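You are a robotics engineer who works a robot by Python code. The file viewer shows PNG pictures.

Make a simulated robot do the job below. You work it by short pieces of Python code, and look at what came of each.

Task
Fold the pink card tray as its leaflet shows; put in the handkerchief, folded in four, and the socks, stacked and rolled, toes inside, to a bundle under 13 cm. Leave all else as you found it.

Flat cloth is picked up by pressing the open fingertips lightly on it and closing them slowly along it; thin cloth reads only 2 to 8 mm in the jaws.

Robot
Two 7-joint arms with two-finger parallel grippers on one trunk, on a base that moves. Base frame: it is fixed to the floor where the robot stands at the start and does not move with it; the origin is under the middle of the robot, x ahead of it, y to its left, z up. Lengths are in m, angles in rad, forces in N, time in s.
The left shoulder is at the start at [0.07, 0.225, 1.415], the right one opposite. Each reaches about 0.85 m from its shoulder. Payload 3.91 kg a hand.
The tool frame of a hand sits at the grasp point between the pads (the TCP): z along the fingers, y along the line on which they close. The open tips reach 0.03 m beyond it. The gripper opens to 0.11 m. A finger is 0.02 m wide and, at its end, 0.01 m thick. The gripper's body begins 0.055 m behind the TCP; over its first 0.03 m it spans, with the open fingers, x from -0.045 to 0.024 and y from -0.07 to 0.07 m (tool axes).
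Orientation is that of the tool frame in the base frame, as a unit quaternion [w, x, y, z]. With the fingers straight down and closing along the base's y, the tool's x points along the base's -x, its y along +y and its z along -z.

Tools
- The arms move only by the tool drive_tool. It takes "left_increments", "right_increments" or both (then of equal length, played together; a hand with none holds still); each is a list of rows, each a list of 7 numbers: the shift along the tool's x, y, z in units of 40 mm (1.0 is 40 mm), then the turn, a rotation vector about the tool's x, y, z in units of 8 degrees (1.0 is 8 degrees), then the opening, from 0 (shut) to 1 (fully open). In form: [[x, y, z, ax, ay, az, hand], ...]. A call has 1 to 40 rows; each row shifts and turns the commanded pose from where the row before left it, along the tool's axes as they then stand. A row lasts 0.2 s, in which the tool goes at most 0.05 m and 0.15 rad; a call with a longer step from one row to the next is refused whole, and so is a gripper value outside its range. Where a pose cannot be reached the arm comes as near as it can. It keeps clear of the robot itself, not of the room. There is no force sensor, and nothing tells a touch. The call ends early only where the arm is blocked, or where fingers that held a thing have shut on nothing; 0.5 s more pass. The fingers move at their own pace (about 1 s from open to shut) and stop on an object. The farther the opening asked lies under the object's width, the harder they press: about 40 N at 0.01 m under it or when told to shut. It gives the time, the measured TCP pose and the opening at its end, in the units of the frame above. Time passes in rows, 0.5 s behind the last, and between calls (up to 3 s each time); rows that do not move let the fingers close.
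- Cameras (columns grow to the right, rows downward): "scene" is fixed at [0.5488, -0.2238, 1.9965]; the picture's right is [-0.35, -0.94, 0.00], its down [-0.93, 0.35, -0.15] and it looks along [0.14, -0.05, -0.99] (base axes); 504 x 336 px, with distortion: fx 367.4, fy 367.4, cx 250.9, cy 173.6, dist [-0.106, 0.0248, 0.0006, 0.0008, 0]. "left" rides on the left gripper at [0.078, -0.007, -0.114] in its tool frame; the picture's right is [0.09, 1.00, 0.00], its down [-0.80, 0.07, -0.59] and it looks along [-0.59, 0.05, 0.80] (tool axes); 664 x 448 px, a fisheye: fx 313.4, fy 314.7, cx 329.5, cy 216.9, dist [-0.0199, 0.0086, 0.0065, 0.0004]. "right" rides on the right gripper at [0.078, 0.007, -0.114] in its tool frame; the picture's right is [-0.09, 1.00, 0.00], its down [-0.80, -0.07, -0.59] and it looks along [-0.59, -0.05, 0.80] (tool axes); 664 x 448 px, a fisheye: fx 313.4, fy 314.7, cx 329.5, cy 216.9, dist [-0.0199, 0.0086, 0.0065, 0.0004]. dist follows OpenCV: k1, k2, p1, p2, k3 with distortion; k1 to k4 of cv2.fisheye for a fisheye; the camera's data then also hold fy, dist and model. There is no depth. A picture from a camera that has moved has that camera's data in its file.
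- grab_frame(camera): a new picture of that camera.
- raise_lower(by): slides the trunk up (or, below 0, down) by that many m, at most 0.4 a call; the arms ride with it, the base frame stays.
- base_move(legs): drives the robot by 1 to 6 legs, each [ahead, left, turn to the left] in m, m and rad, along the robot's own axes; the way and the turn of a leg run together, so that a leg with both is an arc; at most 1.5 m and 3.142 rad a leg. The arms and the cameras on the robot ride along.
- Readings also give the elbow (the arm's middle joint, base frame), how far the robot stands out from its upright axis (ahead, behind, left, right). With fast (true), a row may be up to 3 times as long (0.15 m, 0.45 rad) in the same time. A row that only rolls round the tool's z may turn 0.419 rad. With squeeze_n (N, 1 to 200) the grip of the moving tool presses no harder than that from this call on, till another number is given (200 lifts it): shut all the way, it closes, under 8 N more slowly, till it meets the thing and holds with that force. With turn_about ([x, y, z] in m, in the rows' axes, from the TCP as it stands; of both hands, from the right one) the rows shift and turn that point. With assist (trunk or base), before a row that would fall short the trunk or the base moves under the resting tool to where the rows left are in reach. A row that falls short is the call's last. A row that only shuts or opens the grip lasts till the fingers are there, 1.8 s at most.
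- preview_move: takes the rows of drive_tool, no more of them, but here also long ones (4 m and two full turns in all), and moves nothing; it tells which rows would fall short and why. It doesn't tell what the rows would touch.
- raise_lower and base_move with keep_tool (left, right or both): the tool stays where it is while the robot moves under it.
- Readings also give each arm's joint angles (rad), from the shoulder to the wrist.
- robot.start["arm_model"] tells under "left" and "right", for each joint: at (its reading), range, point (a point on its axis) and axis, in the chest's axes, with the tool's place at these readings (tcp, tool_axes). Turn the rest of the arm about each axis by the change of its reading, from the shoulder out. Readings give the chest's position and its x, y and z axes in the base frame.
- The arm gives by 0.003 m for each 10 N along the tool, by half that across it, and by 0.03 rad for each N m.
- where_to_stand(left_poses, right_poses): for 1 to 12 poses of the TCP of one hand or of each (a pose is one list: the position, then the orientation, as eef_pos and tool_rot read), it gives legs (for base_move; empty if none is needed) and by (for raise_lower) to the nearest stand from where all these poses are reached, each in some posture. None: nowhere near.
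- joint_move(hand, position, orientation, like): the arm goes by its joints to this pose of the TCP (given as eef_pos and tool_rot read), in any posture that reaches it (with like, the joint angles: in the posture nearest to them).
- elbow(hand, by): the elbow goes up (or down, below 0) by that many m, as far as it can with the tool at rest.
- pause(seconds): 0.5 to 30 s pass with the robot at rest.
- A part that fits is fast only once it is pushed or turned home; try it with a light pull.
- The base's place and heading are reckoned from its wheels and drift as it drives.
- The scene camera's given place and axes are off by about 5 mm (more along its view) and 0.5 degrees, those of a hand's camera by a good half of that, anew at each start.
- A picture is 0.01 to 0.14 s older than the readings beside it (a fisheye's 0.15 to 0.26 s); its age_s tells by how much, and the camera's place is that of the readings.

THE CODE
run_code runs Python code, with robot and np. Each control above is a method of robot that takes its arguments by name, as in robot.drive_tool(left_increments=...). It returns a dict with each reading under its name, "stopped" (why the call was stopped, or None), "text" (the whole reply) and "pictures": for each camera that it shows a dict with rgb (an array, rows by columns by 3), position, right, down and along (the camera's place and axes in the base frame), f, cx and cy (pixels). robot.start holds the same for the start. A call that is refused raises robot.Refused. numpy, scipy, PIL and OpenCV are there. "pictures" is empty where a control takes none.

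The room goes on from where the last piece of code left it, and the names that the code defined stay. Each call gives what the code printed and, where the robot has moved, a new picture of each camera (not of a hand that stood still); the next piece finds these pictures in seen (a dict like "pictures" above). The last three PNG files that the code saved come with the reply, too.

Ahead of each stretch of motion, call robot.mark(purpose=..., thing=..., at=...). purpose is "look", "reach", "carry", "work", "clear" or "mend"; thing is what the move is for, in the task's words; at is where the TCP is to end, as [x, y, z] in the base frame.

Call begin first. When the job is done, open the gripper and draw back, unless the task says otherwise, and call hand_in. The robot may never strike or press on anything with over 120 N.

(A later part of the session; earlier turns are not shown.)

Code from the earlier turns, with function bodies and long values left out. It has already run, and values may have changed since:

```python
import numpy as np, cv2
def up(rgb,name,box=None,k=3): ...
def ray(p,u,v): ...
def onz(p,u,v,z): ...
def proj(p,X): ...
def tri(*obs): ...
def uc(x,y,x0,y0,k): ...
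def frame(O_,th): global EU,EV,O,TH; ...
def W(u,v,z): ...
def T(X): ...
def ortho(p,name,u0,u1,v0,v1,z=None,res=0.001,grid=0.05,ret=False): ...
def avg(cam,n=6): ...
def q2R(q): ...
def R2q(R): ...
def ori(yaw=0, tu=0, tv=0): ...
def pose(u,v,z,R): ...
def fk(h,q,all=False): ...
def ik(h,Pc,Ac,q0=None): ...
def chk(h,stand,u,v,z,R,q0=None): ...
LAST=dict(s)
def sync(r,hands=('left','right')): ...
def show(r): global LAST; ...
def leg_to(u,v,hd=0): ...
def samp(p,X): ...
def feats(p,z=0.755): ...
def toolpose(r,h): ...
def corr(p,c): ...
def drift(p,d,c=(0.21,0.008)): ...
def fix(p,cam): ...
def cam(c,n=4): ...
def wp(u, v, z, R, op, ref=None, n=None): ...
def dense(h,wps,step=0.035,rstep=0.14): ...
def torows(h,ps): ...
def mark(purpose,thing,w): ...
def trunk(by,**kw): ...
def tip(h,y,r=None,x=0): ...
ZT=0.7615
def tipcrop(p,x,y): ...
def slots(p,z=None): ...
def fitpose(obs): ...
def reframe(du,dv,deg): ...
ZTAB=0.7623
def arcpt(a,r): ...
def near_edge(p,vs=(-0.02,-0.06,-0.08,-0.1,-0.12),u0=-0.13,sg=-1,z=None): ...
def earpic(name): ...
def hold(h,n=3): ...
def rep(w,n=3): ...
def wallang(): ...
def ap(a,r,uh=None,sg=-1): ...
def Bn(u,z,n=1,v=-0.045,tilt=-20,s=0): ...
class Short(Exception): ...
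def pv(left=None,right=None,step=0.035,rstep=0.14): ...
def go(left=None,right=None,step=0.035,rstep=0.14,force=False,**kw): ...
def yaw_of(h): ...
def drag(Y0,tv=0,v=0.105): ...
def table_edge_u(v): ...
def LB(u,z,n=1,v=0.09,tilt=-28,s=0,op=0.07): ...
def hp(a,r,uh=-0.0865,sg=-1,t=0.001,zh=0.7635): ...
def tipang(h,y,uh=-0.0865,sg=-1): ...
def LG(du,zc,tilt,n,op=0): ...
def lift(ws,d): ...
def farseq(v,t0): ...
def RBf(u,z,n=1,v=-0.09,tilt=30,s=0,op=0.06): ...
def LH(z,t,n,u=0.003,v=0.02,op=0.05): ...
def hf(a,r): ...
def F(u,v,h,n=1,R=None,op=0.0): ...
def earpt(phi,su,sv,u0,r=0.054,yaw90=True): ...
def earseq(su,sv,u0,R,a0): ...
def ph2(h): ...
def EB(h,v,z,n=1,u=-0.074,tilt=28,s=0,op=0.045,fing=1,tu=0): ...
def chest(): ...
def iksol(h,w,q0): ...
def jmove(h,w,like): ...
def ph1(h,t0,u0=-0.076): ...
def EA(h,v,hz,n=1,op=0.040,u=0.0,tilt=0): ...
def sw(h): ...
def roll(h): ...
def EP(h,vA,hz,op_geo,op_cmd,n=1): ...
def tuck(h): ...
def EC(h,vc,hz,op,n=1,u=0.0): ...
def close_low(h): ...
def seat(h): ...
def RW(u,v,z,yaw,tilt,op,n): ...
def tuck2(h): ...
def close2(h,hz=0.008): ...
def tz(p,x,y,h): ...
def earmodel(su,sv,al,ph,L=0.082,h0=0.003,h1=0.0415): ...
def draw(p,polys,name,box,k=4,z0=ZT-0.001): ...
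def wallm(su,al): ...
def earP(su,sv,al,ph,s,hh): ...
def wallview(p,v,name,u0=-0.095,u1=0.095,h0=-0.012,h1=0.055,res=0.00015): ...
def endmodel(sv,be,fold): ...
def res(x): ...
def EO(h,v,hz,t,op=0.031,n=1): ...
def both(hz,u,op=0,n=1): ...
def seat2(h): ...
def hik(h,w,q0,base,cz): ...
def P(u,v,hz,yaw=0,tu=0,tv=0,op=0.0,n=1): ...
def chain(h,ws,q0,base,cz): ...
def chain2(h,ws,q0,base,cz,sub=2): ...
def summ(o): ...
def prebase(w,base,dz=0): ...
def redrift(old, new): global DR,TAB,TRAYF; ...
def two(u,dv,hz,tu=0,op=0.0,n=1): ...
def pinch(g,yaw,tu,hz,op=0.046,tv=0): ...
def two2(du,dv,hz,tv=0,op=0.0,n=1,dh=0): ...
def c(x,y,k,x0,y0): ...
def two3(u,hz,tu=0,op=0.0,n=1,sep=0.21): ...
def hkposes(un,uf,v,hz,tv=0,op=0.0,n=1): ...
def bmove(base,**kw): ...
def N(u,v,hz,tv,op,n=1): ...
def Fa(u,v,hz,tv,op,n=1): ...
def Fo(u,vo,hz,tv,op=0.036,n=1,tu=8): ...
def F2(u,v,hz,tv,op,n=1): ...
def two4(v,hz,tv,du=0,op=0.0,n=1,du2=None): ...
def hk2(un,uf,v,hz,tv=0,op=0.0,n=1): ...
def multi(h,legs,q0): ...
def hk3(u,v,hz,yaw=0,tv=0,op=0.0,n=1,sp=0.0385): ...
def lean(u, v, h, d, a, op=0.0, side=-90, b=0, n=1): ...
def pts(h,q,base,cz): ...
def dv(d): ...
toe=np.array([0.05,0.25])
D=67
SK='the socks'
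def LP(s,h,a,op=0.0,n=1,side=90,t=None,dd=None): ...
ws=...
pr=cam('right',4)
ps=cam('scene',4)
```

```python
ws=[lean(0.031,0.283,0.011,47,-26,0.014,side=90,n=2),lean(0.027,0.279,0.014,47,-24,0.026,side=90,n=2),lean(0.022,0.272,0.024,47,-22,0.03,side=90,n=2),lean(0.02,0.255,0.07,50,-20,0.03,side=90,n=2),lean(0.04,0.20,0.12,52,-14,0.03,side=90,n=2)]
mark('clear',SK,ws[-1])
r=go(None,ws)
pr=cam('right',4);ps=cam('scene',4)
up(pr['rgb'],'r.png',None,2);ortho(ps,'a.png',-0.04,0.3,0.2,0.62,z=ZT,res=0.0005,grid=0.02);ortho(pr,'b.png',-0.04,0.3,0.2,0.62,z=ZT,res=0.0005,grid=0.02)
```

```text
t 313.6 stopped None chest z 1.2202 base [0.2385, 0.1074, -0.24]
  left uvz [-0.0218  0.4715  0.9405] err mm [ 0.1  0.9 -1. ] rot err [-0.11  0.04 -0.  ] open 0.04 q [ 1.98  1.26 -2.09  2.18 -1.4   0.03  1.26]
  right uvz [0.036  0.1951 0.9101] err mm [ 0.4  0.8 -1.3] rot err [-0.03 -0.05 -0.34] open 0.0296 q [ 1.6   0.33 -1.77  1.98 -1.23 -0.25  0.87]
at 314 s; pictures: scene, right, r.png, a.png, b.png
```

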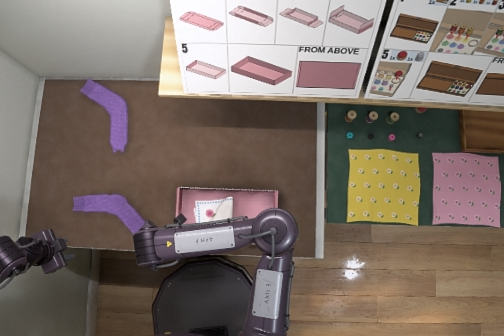

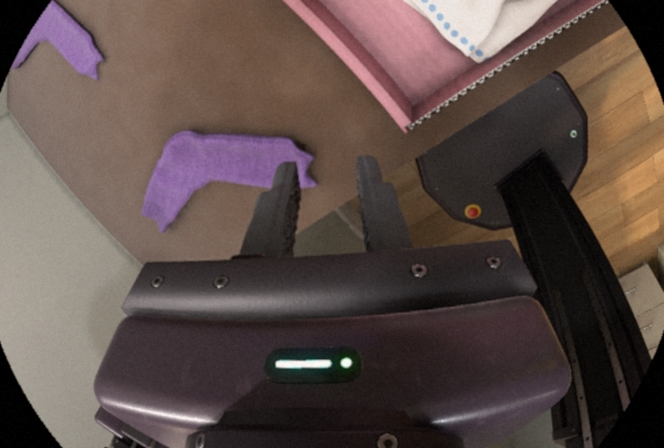

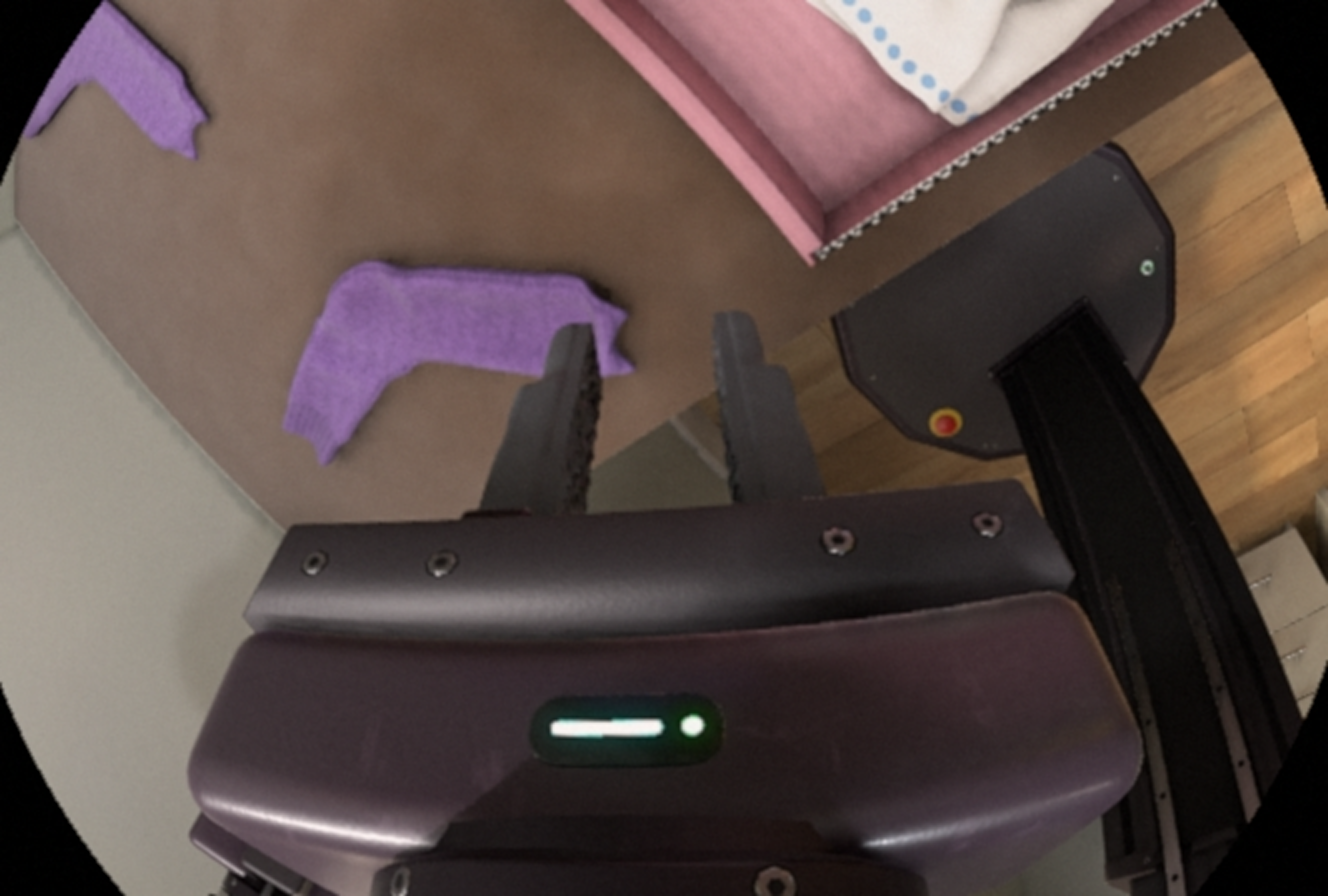

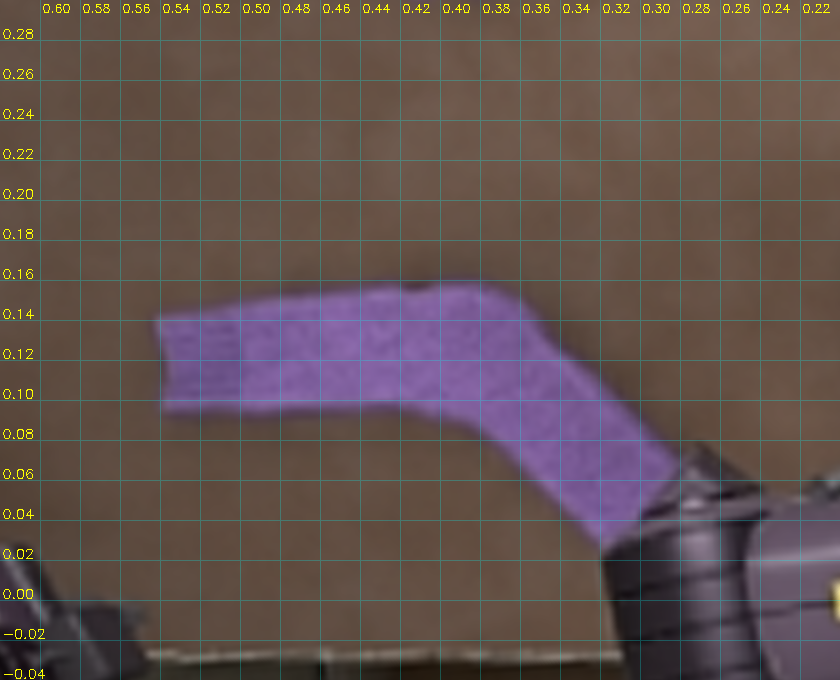

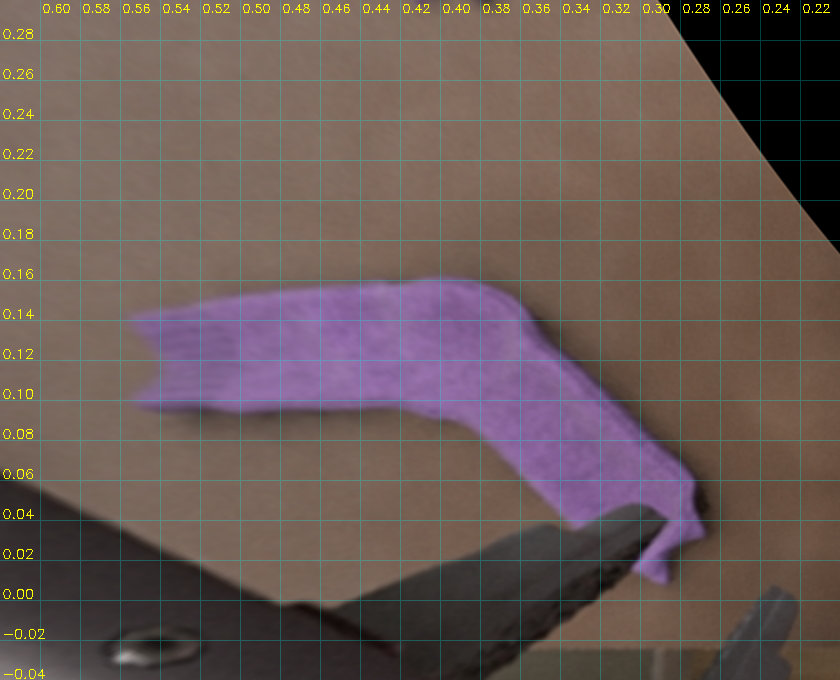

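```python
ps_old=ps
B1=(-0.337,0.125,-1)
qL=np.array(LAST['left_joint angles'])
E1=np.array([0.3035,0.396]);d1=3
app=lean(0.275,0.394,0.065,d1,-5,0.042,n=None)
wl=[prebase(app,B1)]
wr=[lean(0.09,0.085,0.14,80,-35,0.03,side=90,n=None)]
print(pv(wl,wr),T(wl[0]['p']))
ws=[app,lean(*(E1+0.017*dv(d1)),0.0,d1,-2),lean(0.27,0.42,0.1,10,-8),lean(0.22,0.49,0.25,40,-10),lean(0.17,0.55,0.30,67,-15),lean(0.11,0.39,0.135,60,-22),lean(0.034,0.286,0.012,47,-25)]
o=chain2('left',ws,[1.41,0.13,-2.12,0.41,-1.08,0.4,0.5],B1,1.22,3)
for x in o: print(round(x[1]*1e3),round(x[3],2),np.round(x[0],2),np.round(pts('left',x[0],B1,1.22)[3:5],2).tolist())
ws=[lean(0.12,0.5,0.0,90,0),lean(0.11,0.3,0.12,90,0),lean(0.10,-0.085,0.12,60,10),lean(0.10,-0.085,0.01,60,10)]
for cz in(1.22,1.35):
  o=chain2('left',ws,o[-1][0],B1,cz,3)
  for x in o: print(cz,round(x[1]*1e3),round(x[3],2),np.round(x[0],2))
```

```text
(8, 'every row is in reach') [0.2096 0.4808 0.8572]
0 0.33 [ 1.58  0.57 -2.    1.07 -1.13  0.16  0.62] [[-0.0, 0.49, 1.22], [0.24, 0.38, 1.12]]
0 0.13 [ 1.37  0.14 -2.43  0.32 -0.93  0.7   0.61] [[0.02, 0.37, 1.15], [0.29, 0.36, 1.04]]
0 0.31 [ 1.66  0.69 -1.98  1.21 -1.16  0.09  0.74] [[-0.02, 0.52, 1.23], [0.23, 0.41, 1.15]]
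0 0.13 [ 2.21  0.84 -2.3   1.49 -1.33  0.26  1.27] [[-0.09, 0.56, 1.34], [0.17, 0.44, 1.3]]
0 0.03 [ 2.5   0.88 -2.52  1.61 -1.43  0.27  1.68] [[-0.13, 0.57, 1.37], [0.13, 0.46, 1.34]]
0 0.18 [ 2.04  0.68 -2.32  2.04 -1.28 -0.15  2.33] [[-0.04, 0.52, 1.32], [0.07, 0.3, 1.17]]
0 0.19 [ 1.62  0.27 -2.3   2.01 -1.27 -0.49  2.61] [[0.02, 0.41, 1.22], [-0.02, 0.19, 1.04]]
1.22 0 0.41 [ 1.49  1.08 -2.02  1.53 -1.05 -0.02  2.05]
1.22 0 0.23 [ 1.81  0.73 -2.03  1.87 -1.24  0.09  2.7 ]
1.22 0 0.03 [ 1.64 -0.37 -1.9   0.94 -1.18  0.38  2.45]
1.22 6 0.01 [ 1.14 -0.39 -1.43  0.59 -1.3  -0.31  1.94]
1.35 0 0.5 [ 0.86  0.88 -1.46  1.11 -0.97 -0.19  1.73]
1.35 0 0.25 [ 1.27  0.71 -1.75  1.62 -1.21 -0.24  2.47]
1.35 8 0.01 [ 0.94 -0.39 -1.03  0.55 -1.25 -0.75  1.66]
1.35 23 0.01 [ 0.62 -0.39 -0.74  0.51 -0.61 -1.    0.87]
at 314 s; pictures: scene
```

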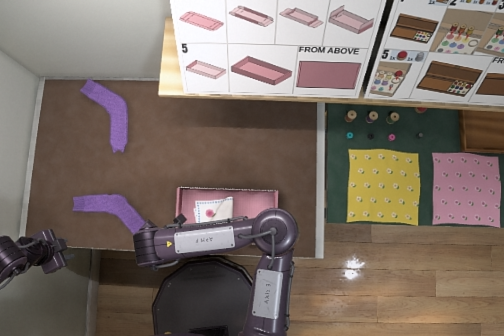

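```python
B1=(-0.337,0.115,-3)
wl=[prebase(app,B1)]
mark('reach',SK,lean(*(E1+0.017*dv(d1)),0.0,d1,-2))
r=go(wl,wr)
r=bmove(B1)
pl=cam('left',6);pr=cam('right',6);ps=cam('scene',4)
up(pl['rgb'],'l.png',None,2);up(pr['rgb'],'r.png',None,2);ortho(pl,'a.png',0.24,0.5,0.3,0.52,z=ZT,res=0.0003,grid=0.02)
```

```text
t 316.3 stopped None chest z 1.2205 base [0.2385, 0.1074, -0.24]
  left uvz [0.1947 0.509  0.8561] err mm [ 0.2 -0.8 -1.1] rot err [ 0.18  0.02 -0.12] open 0.04 q [ 1.68  0.66 -2.14  1.22 -1.05  0.19  0.71]
  right uvz [0.0873 0.0691 0.9254] err mm [ 0.3  1.  -1.5] rot err [-0.35  0.06 -0.07] open 0.0296 q [ 1.56  1.12 -1.84  2.17 -0.75 -0.02 -0.27]
t 317.9 stopped None chest z 1.2204 base [0.2507, 0.1016, -0.437]
  left uvz [0.2724 0.3942 0.8561] err mm [0. 0. 0.] rot err [0. 0. 0.] open 0.04 q [ 1.68  0.66 -2.14  1.22 -1.05  0.19  0.71]
  right uvz [ 0.0802 -0.0159  0.9252] err mm [0. 0. 0.] rot err [0. 0. 0.] open 0.0296 q [ 1.56  1.12 -1.84  2.17 -0.75 -0.02 -0.27]
elbow [0.0006 0.4944 1.236 ]
at 318 s; pictures: scene, right, left, l.png, r.png, a.png
```

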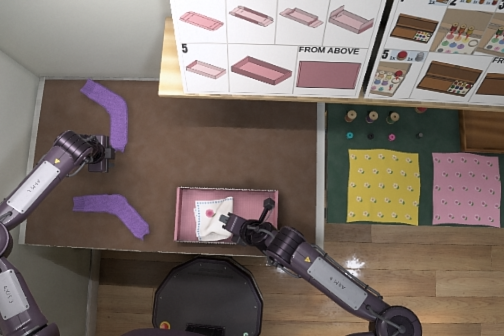

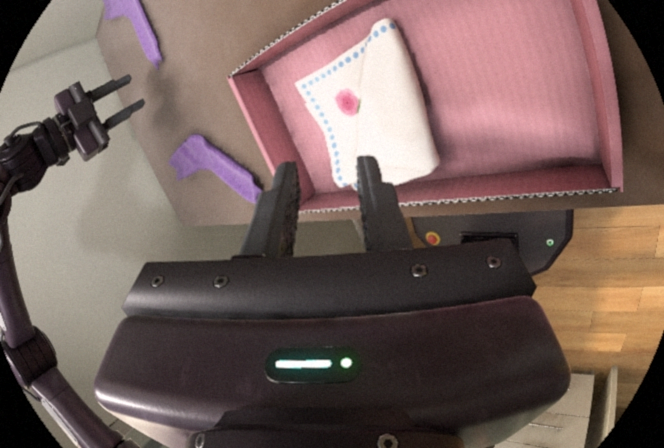

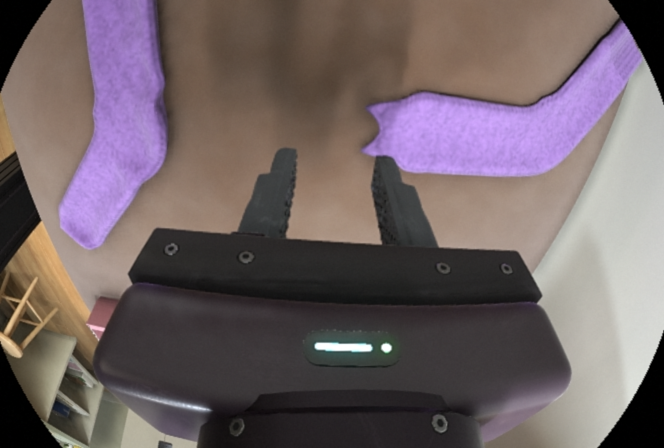

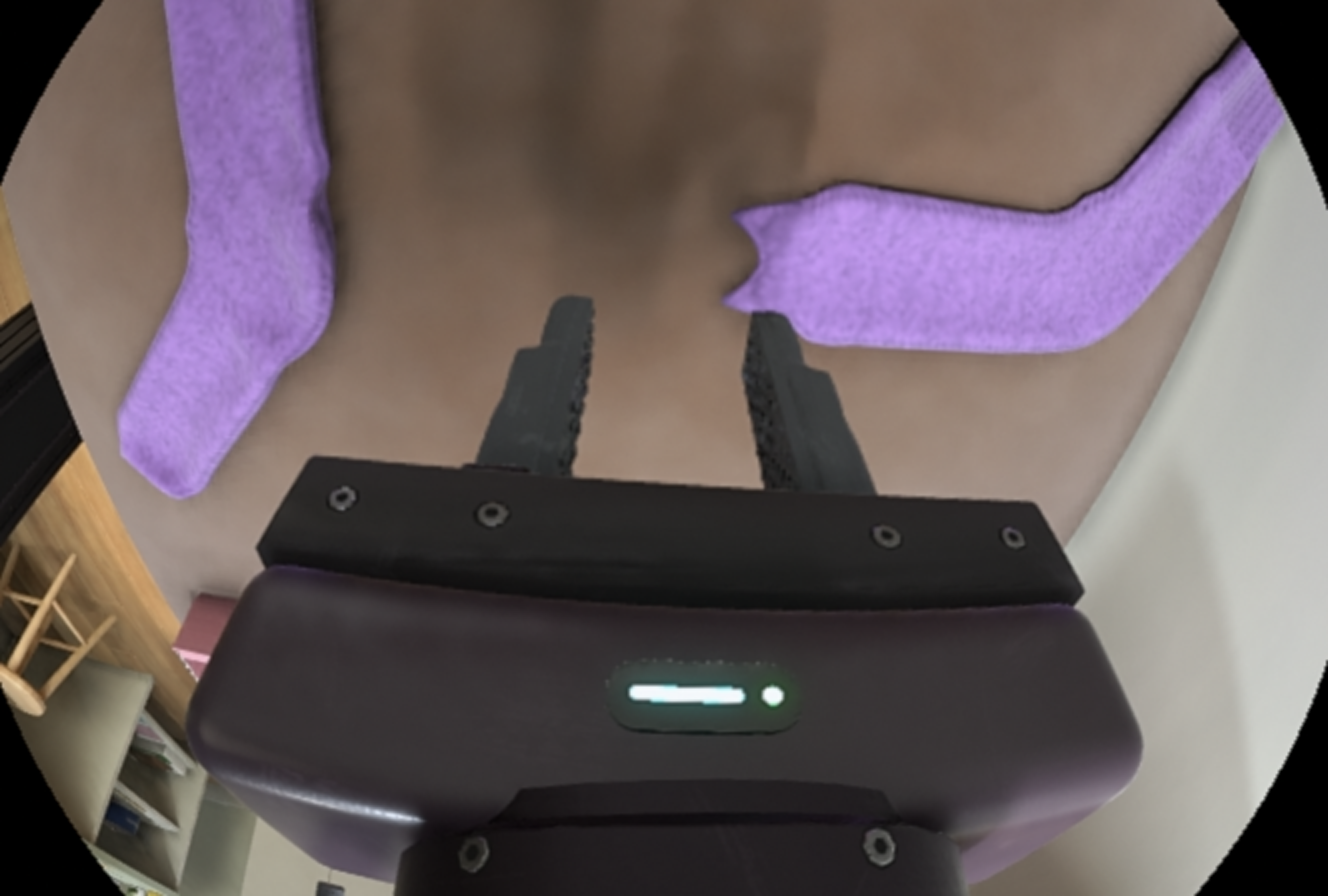

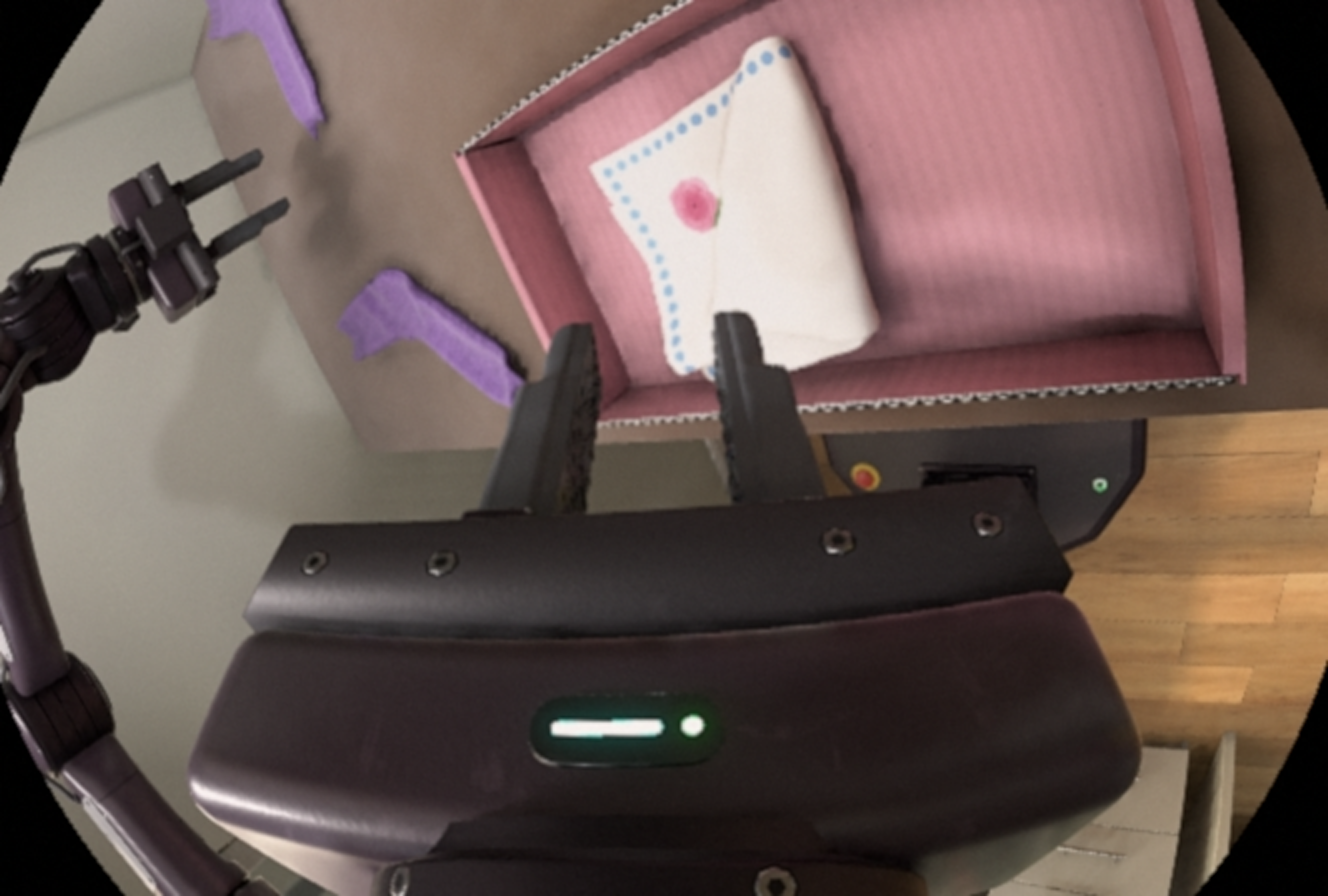

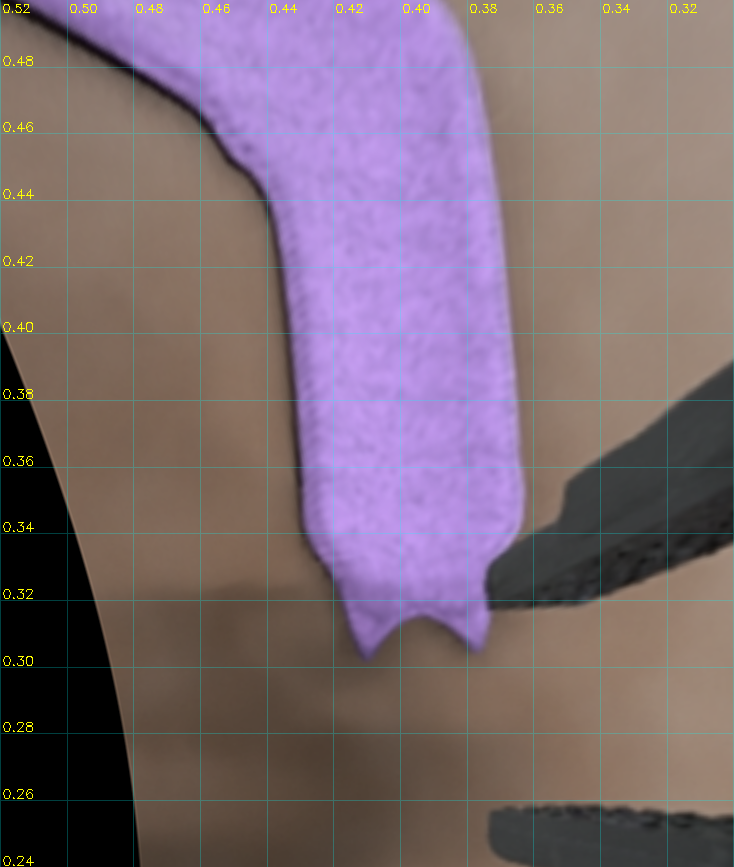

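```python
E1=np.array([0.3035,0.3935]);d1=4
c1=E1+0.0165*dv(d1)
ws=[lean(*(c1-0.015*dv(d1)),0.033,d1,-4,0.042,n=2),lean(*c1,0.010,d1,-3,0.042,n=2),lean(*c1,0.0025,d1,-2,0.042,n=1),lean(*c1,0.0006,d1,-2,0.042,n=2),lean(*(c1+0.002*dv(d1)),0.0004,d1,-3,0.0,n=10)]
ws.append(rep(ws[-1],2))
r=go(ws,None)
pl=cam('left',4);up(pl['rgb'],'l.png',(180,60,480,260),4)
```

```text
t 321.7 stopped None chest z 1.2205 base [0.2507, 0.1016, -0.437]
  left uvz [0.3209 0.395  0.7942] err mm [0.5 0.3 1.5] rot err [-0.22  0.16  0.05] open 0.0023 q [ 1.45  0.35 -2.2   0.62 -0.99  0.43  0.58]
  right uvz [ 0.08   -0.016   0.9254] err mm [-0.2 -0.1  0.2] rot err [0. 0. 0.] open 0.0296 q [ 1.56  1.12 -1.84  2.17 -0.75 -0.02 -0.27]
at 322 s; pictures: scene, left, l.png
```

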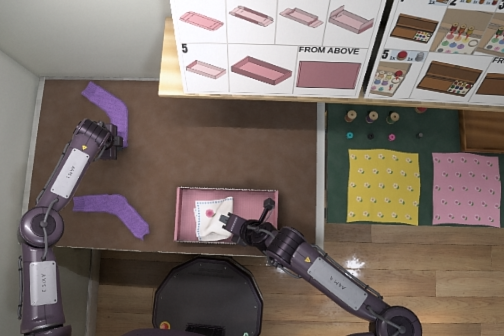

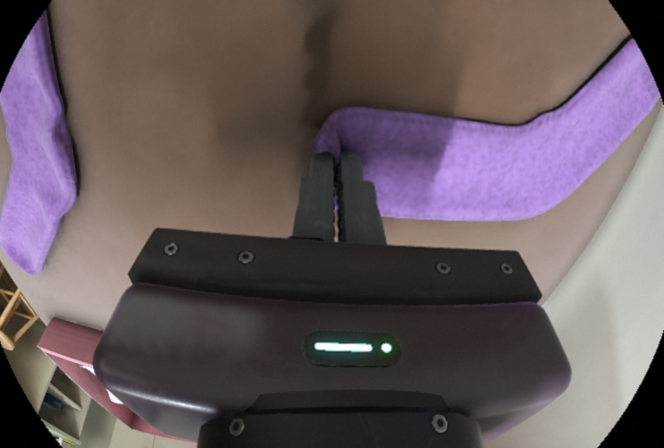

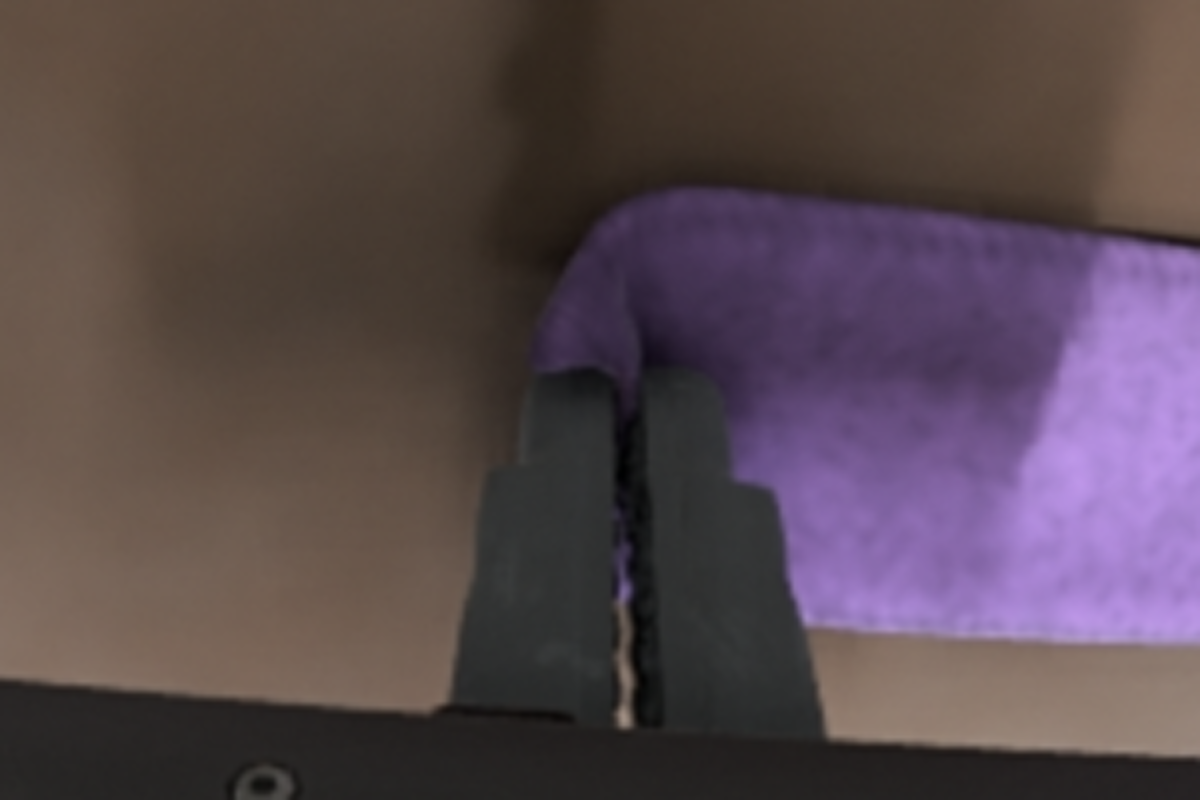

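```python
qL=np.array(LAST['left_joint angles'])
ws=[lean(0.318,0.397,0.025,4,-5,n=2),lean(0.305,0.415,0.11,10,-12,n=3),lean(0.285,0.45,0.22,28,-22,n=4),lean(0.235,0.495,0.32,52,-38,n=5),lean(0.175,0.522,0.33,70,-50,n=4),lean(0.149,0.53,0.315,74,-54,n=4)]
more=[lean(0.143,0.51,0.27,74,-52),lean(0.124,0.444,0.21,74,-47),lean(0.1026,0.367,0.135,74,-40),lean(0.078,0.335,0.098,57,-36),lean(0.034,0.286,0.012,47,-25)]
o=chain2('left',ws+more,qL,B1,1.22,3)
for x in o: print(round(x[1]*1e3),round(x[3],2),np.round(x[0],2),np.round(pts('left',x[0],B1,1.22)[3:5],2).tolist())
print(pv(ws+more,None))
```

```text
0 0.39 [ 1.46  0.42 -2.04  0.67 -1.08  0.28  0.49] [[0.02, 0.42, 1.18], [0.28, 0.38, 1.08]]
0 0.32 [ 1.64  0.72 -1.93  1.15 -1.15  0.04  0.69] [[-0.01, 0.5, 1.23], [0.24, 0.4, 1.16]]
0 0.22 [ 1.98  0.87 -2.08  1.48 -1.25 -0.07  1.13] [[-0.06, 0.54, 1.3], [0.19, 0.4, 1.26]]
0 0.07 [ 2.44  0.77 -2.44  1.76 -1.39 -0.12  1.74] [[-0.09, 0.52, 1.38], [0.13, 0.36, 1.32]]
37 0.01 [ 2.5   0.7  -2.56  1.9  -1.46 -0.16  2.13] [[-0.1, 0.51, 1.4], [0.1, 0.34, 1.3]]
62 0.01 [ 2.47  0.74 -2.56  1.95 -1.46 -0.21  2.21] [[-0.1, 0.52, 1.39], [0.1, 0.34, 1.28]]
44 0.01 [ 2.37  0.66 -2.56  1.98 -1.46 -0.18  2.37] [[-0.07, 0.5, 1.38], [0.09, 0.31, 1.24]]
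2 0.01 [ 2.22  0.36 -2.56  2.02 -1.46 -0.04  2.72] [[-0.02, 0.42, 1.38], [0.07, 0.24, 1.18]]
0 0.07 [ 2.04  0.19 -2.5   1.97 -1.35  0.01  2.9 ] [[0.01, 0.36, 1.34], [0.05, 0.18, 1.12]]
0 0.12 [ 1.95  0.22 -2.45  2.1  -1.31 -0.25  2.83] [[0.02, 0.37, 1.32], [0.0, 0.18, 1.1]]
0 0.2 [ 1.62  0.35 -2.32  2.05 -1.27 -0.52  2.61] [[0.03, 0.41, 1.22], [-0.01, 0.19, 1.04]]
(35, 'left hand would fall short: row 17, 18, 19, 20, 21, 22 (row 17: joint 3, 5 at its end (1 is at the shoulder); short by 0.013 m and 0.087 rad; another posture of the arm reaches the last pose; with assist the robot looks for a place from which the rows are in reach)')
at 322 s; pictures: scene
```

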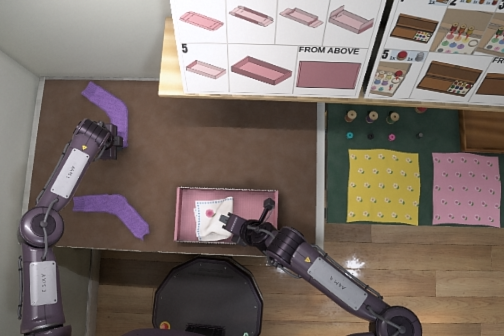

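```python
for cz in(1.22,1.32):
 for a,b in((-20,0),(-15,12),(-25,15)):
  ws=[lean(0.285,0.45,0.22,28,-12),lean(0.235,0.495,0.32,52,a,b=b),lean(0.149,0.535,0.315,74,a,b=b),lean(0.143,0.515,0.27,74,a,b=b),lean(0.124,0.449,0.21,74,a,b=b/2),lean(0.1026,0.372,0.135,70,-25),lean(0.078,0.335,0.098,57,-25),lean(0.034,0.286,0.012,47,-25)]
  o=chain2('left',ws,qL,B1,cz,3)
  print(cz,a,b,[(round(x[1]*1e3),round(float(x[3]),2),round(float(x[2][1]),2)) for x in o])
```

```text
1.22 -20 0 [(0, 0.2, 0.51), (0, 0.08, 0.53), (26, 0.01, 0.56), (0, 0.01, 0.56), (0, 0.09, 0.54), (0, 0.16, 0.47), (0, 0.19, 0.46), (0, 0.19, 0.41)]
1.22 -15 12 [(0, 0.2, 0.51), (0, 0.11, 0.58), (11, 0.01, 0.6), (0, 0.01, 0.61), (0, 0.09, 0.58), (0, 0.15, 0.47), (0, 0.19, 0.46), (0, 0.19, 0.41)]
1.22 -25 15 [(0, 0.2, 0.51), (0, 0.12, 0.59), (14, 0.01, 0.6), (0, 0.01, 0.61), (0, 0.08, 0.56), (0, 0.16, 0.47), (0, 0.19, 0.46), (0, 0.19, 0.41)]
1.32 -20 0 [(0, 0.3, 0.52), (0, 0.14, 0.55), (0, 0.04, 0.58), (0, 0.08, 0.58), (0, 0.15, 0.55), (0, 0.17, 0.48), (0, 0.2, 0.46), (0, 0.24, 0.44)]
1.32 -15 12 [(0, 0.3, 0.52), (0, 0.2, 0.59), (0, 0.04, 0.62), (0, 0.13, 0.62), (0, 0.18, 0.59), (0, 0.17, 0.48), (0, 0.2, 0.46), (0, 0.24, 0.44)]
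1.32 -25 15 [(0, 0.3, 0.52), (0, 0.24, 0.6), (0, 0.04, 0.62), (0, 0.12, 0.62), (0, 0.14, 0.56), (0, 0.17, 0.48), (0, 0.2, 0.46), (0, 0.24, 0.44)]
at 322 s; pictures: none, as the robot has not moved
```

```python
ws=[lean(0.318,0.397,0.025,4,-5,n=2),lean(0.305,0.415,0.11,10,-10,n=3),lean(0.285,0.45,0.20,26,-13,b=3,n=3)]
mark('carry',SK,lean(0.034,0.286,0.015,47,-25))
r=go(ws,None)
r=trunk(0.12)
ws=[lean(0.225,0.50,0.32,52,-17,b=8,n=4),lean(0.17,0.53,0.315,70,-18,b=10,n=3),lean(0.152,0.537,0.305,74,-18,b=10,n=3)]
ws.append(rep(ws[-1],2))
r=go(ws,None)
print(T(r['left_elbow']))
```

```text
t 323.8 stopped None chest z 1.2205 base [0.2507, 0.1016, -0.437]
  left uvz [0.2776 0.4493 0.992 ] err mm [-0.7  0.9  0.5] rot err [-0.16  0.11 -0.12] open 0.0023 q [ 1.92  0.88 -2.03  1.39 -1.26  0.09  1.  ]
  right uvz [ 0.0799 -0.0152  0.9255] err mm [-0.3  0.6  0.3] rot err [0. 0. 0.] open 0.0296 q [ 1.56  1.12 -1.84  2.17 -0.75 -0.02 -0.27]
t 325.8 stopped None chest z 1.3419 base [0.2507, 0.1016, -0.437]
  left uvz [0.2782 0.4494 1.1108] err mm [0. 0. 0.] rot err [0. 0. 0.] open 0.0023 q [ 1.92  0.88 -2.03  1.39 -1.25  0.09  1.  ]
  right uvz [ 0.0808 -0.015   1.0444] err mm [0. 0. 0.] rot err [0. 0. 0.] open 0.0296 q [ 1.54  1.12 -1.83  2.16 -0.74 -0.02 -0.28]
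t 328.5 stopped None chest z 1.3419 base [0.2507, 0.1016, -0.437]
  left uvz [0.1437 0.5294 1.0957] err mm [-0.8 -0.2  0.3] rot err [ 0.01 -0.06 -0.06] open 0.0021 q [ 1.95  1.36 -1.97  1.92 -1.44 -0.29  1.84]
  right uvz [ 0.0806 -0.0152  1.0454] err mm [-0.1 -0.2  1. ] rot err [-0.11 -0.   -0.01] open 0.0296 q [ 1.54  1.12 -1.83  2.16 -0.75 -0.02 -0.28]
[-0.1643  0.6224  1.364 ]
at 329 s; pictures: scene, right, left
```

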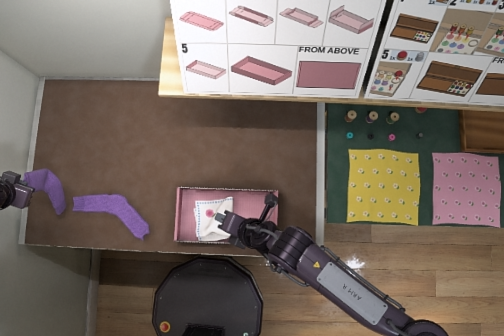

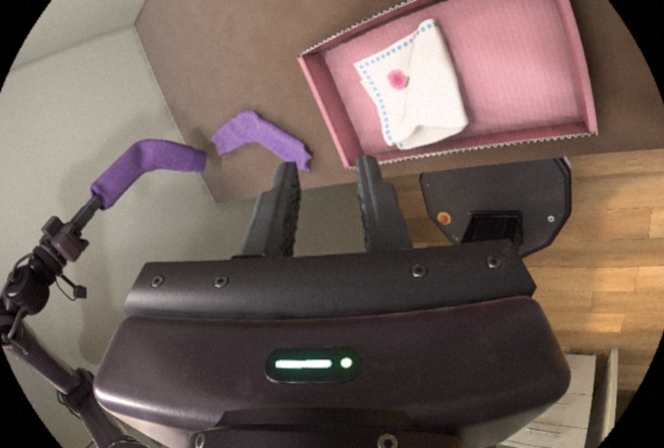

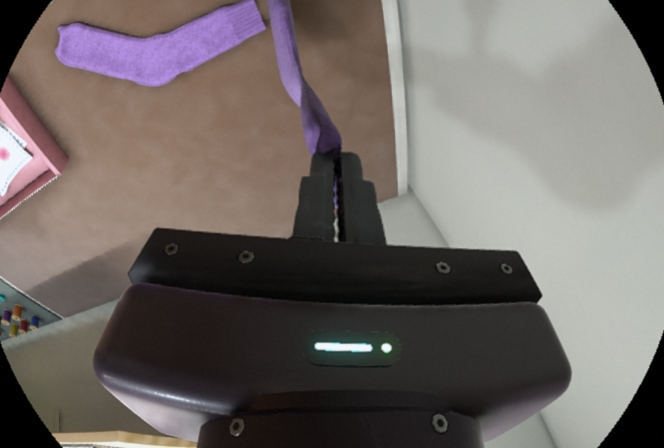

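```python
pl=cam('left',3);pr=cam('right',3);ps=cam('scene',3)
up(pl['rgb'],'l.png',None,2);up(pr['rgb'],'r.png',(0,40,300,260),4);up(ps['rgb'],'s.png',(0,100,220,280),5)
print(tip('left',0))
```

```text
[0.1513 0.5368 1.0676]
at 330 s; pictures: l.png, r.png, s.png
```

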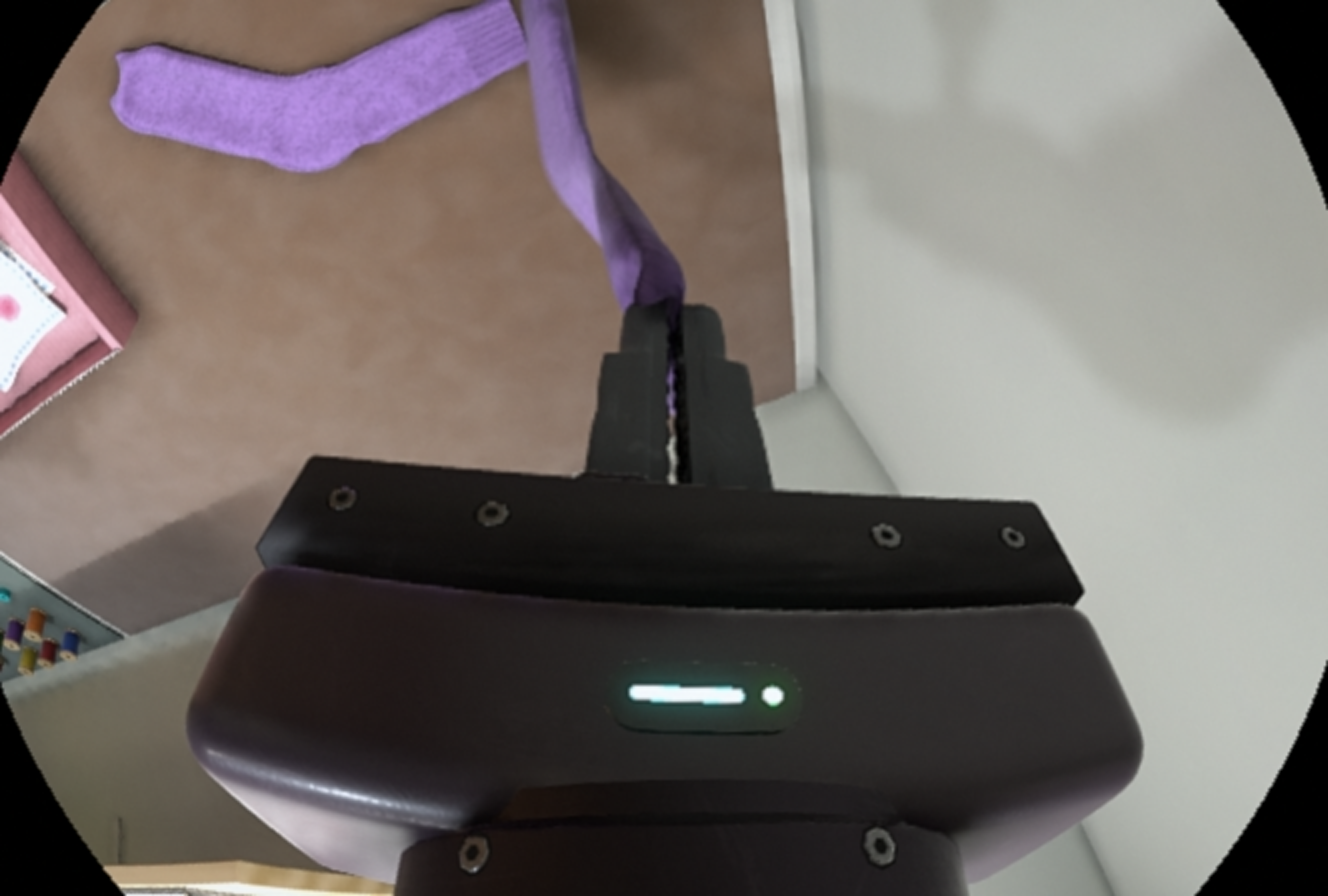

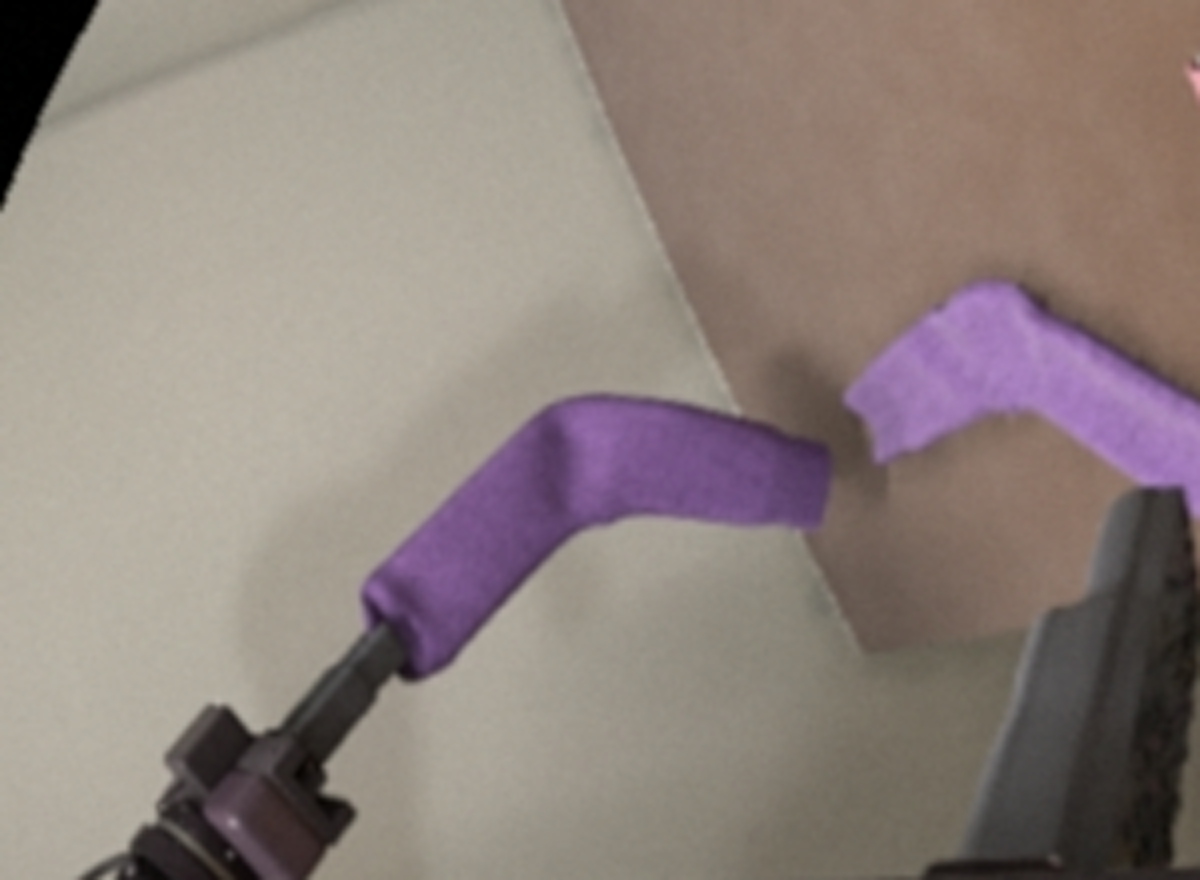

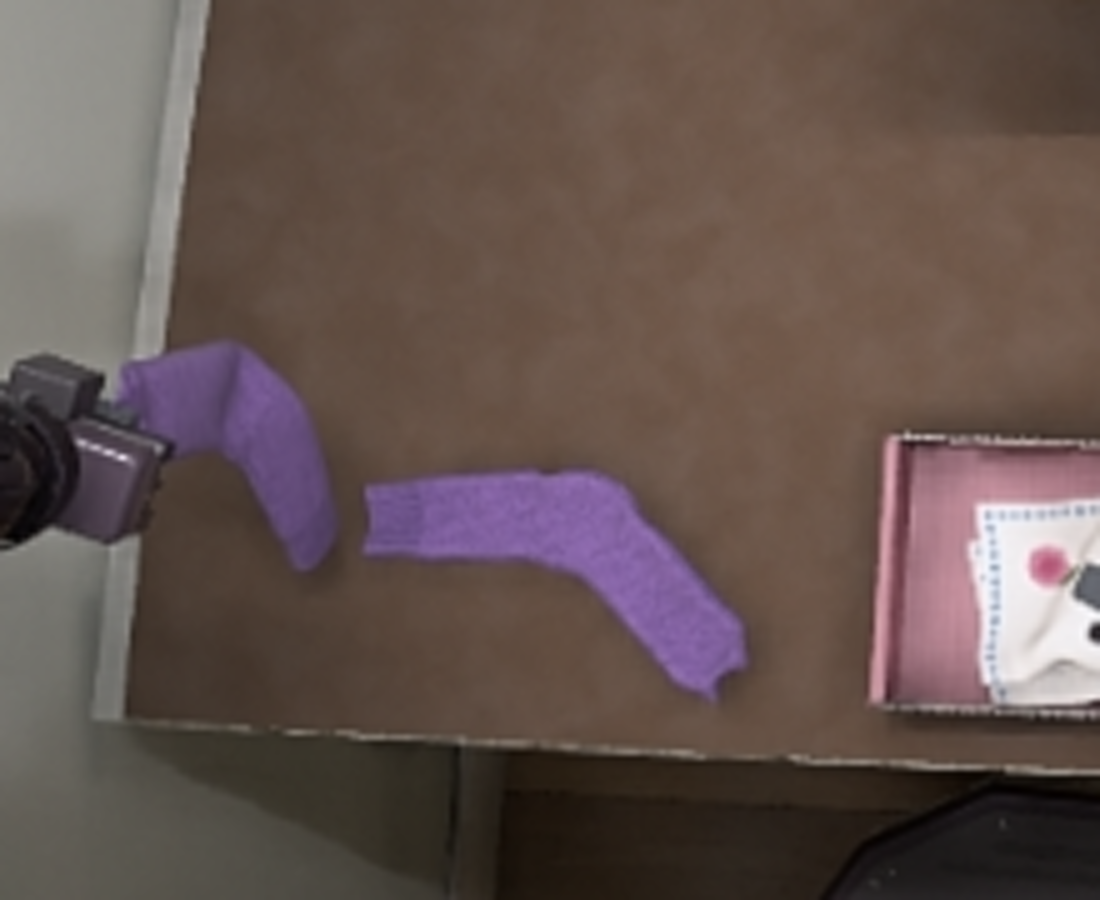

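```python
def t2(a,b,pa=None,pb=None):
    X,e=tri((pa or pr,*a),(pb or ps,*b));t=T(X);return np.round([t[0],t[1],t[2]-ZTAB,e[0]],4)
print('hang outer',t2((207,152.5),(67.4,205)));print('hang inner',t2((205,171.8),(60.6,214.4)))
print('lying outer',t2((211.3,140),(73,197.2)));print('lying inner',t2((220,155.5),(72.8,210.6)))
print('heel outer',t2((562/4,40+401/4),(235/5,100+343/5)));print('heel inner',t2((580/4,40+530/4),(222/5,100+452/5)))
print('lying heel',t2((1005/4,40+283/4),(612/5,100+480/5)))
ortho(ps,'a.png',-0.04,0.3,0.2,0.62,z=ZT+0.002,res=0.0005,grid=0.02);ortho(pl,'b.png',-0.04,0.3,0.2,0.62,z=ZT+0.002,res=0.0005,grid=0.02)
```

```text
hang outer [0.1124 0.5423 0.0307 0.0018]
hang inner [0.0774 0.5505 0.0537 0.0003]
lying outer [0.1371 0.5352 0.0103 0.0019]
lying inner [0.0935 0.5317 0.0093 0.0001]
heel outer [0.2119 0.5556 0.1578 0.0013]
heel inner [0.1439 0.5393 0.1854 0.0001]
lying heel [0.1505 0.3648 0.0013 0.0011]
at 330 s; pictures: a.png, b.png
```

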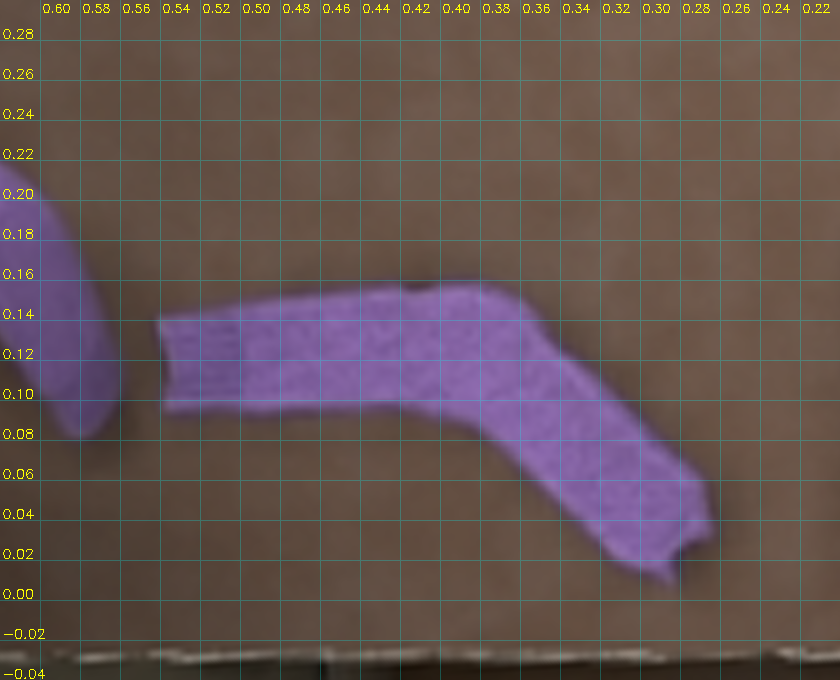

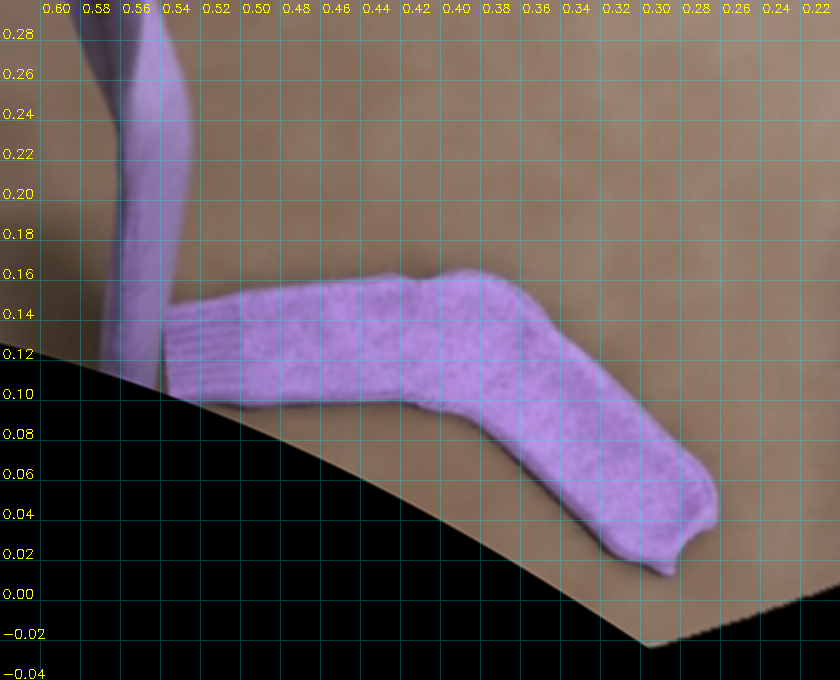

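```python
ws=[lean(0.173,0.527,0.298,54,-18,b=10,n=5),lean(0.174,0.526,0.288,52,-18,b=10,n=2),lean(0.165,0.506,0.266,52,-19,b=9,n=2),lean(0.149,0.472,0.234,52,-20,b=7,n=3)]
ws.append(rep(ws[-1],1))
r=go(ws,None)
pl=cam('left',3);pr=cam('right',3);ps=cam('scene',3)
up(pl['rgb'],'l.png',None,2);up(pr['rgb'],'r.png',(60,60,330,240),4);ortho(ps,'a.png',-0.04,0.3,0.2,0.62,z=ZT+0.002,res=0.0005,grid=0.02)
```

```text
t 336.2 stopped None chest z 1.3407 base [0.2507, 0.1016, -0.437]
  left uvz [0.1399 0.4662 1.0255] err mm [ 0.1 -0.   1.2] rot err [ 0.07 -0.38  0.17] open 0.0021 q [ 1.85  1.26 -2.12  2.01 -1.18 -0.41  1.63]
  right uvz [ 0.0804 -0.0154  1.0455] err mm [-0.4 -0.4  1.1] rot err [0. 0. 0.] open 0.0296 q [ 1.55  1.12 -1.83  2.16 -0.75 -0.02 -0.27]
at 337 s; pictures: scene, left, l.png, r.png, a.png
```

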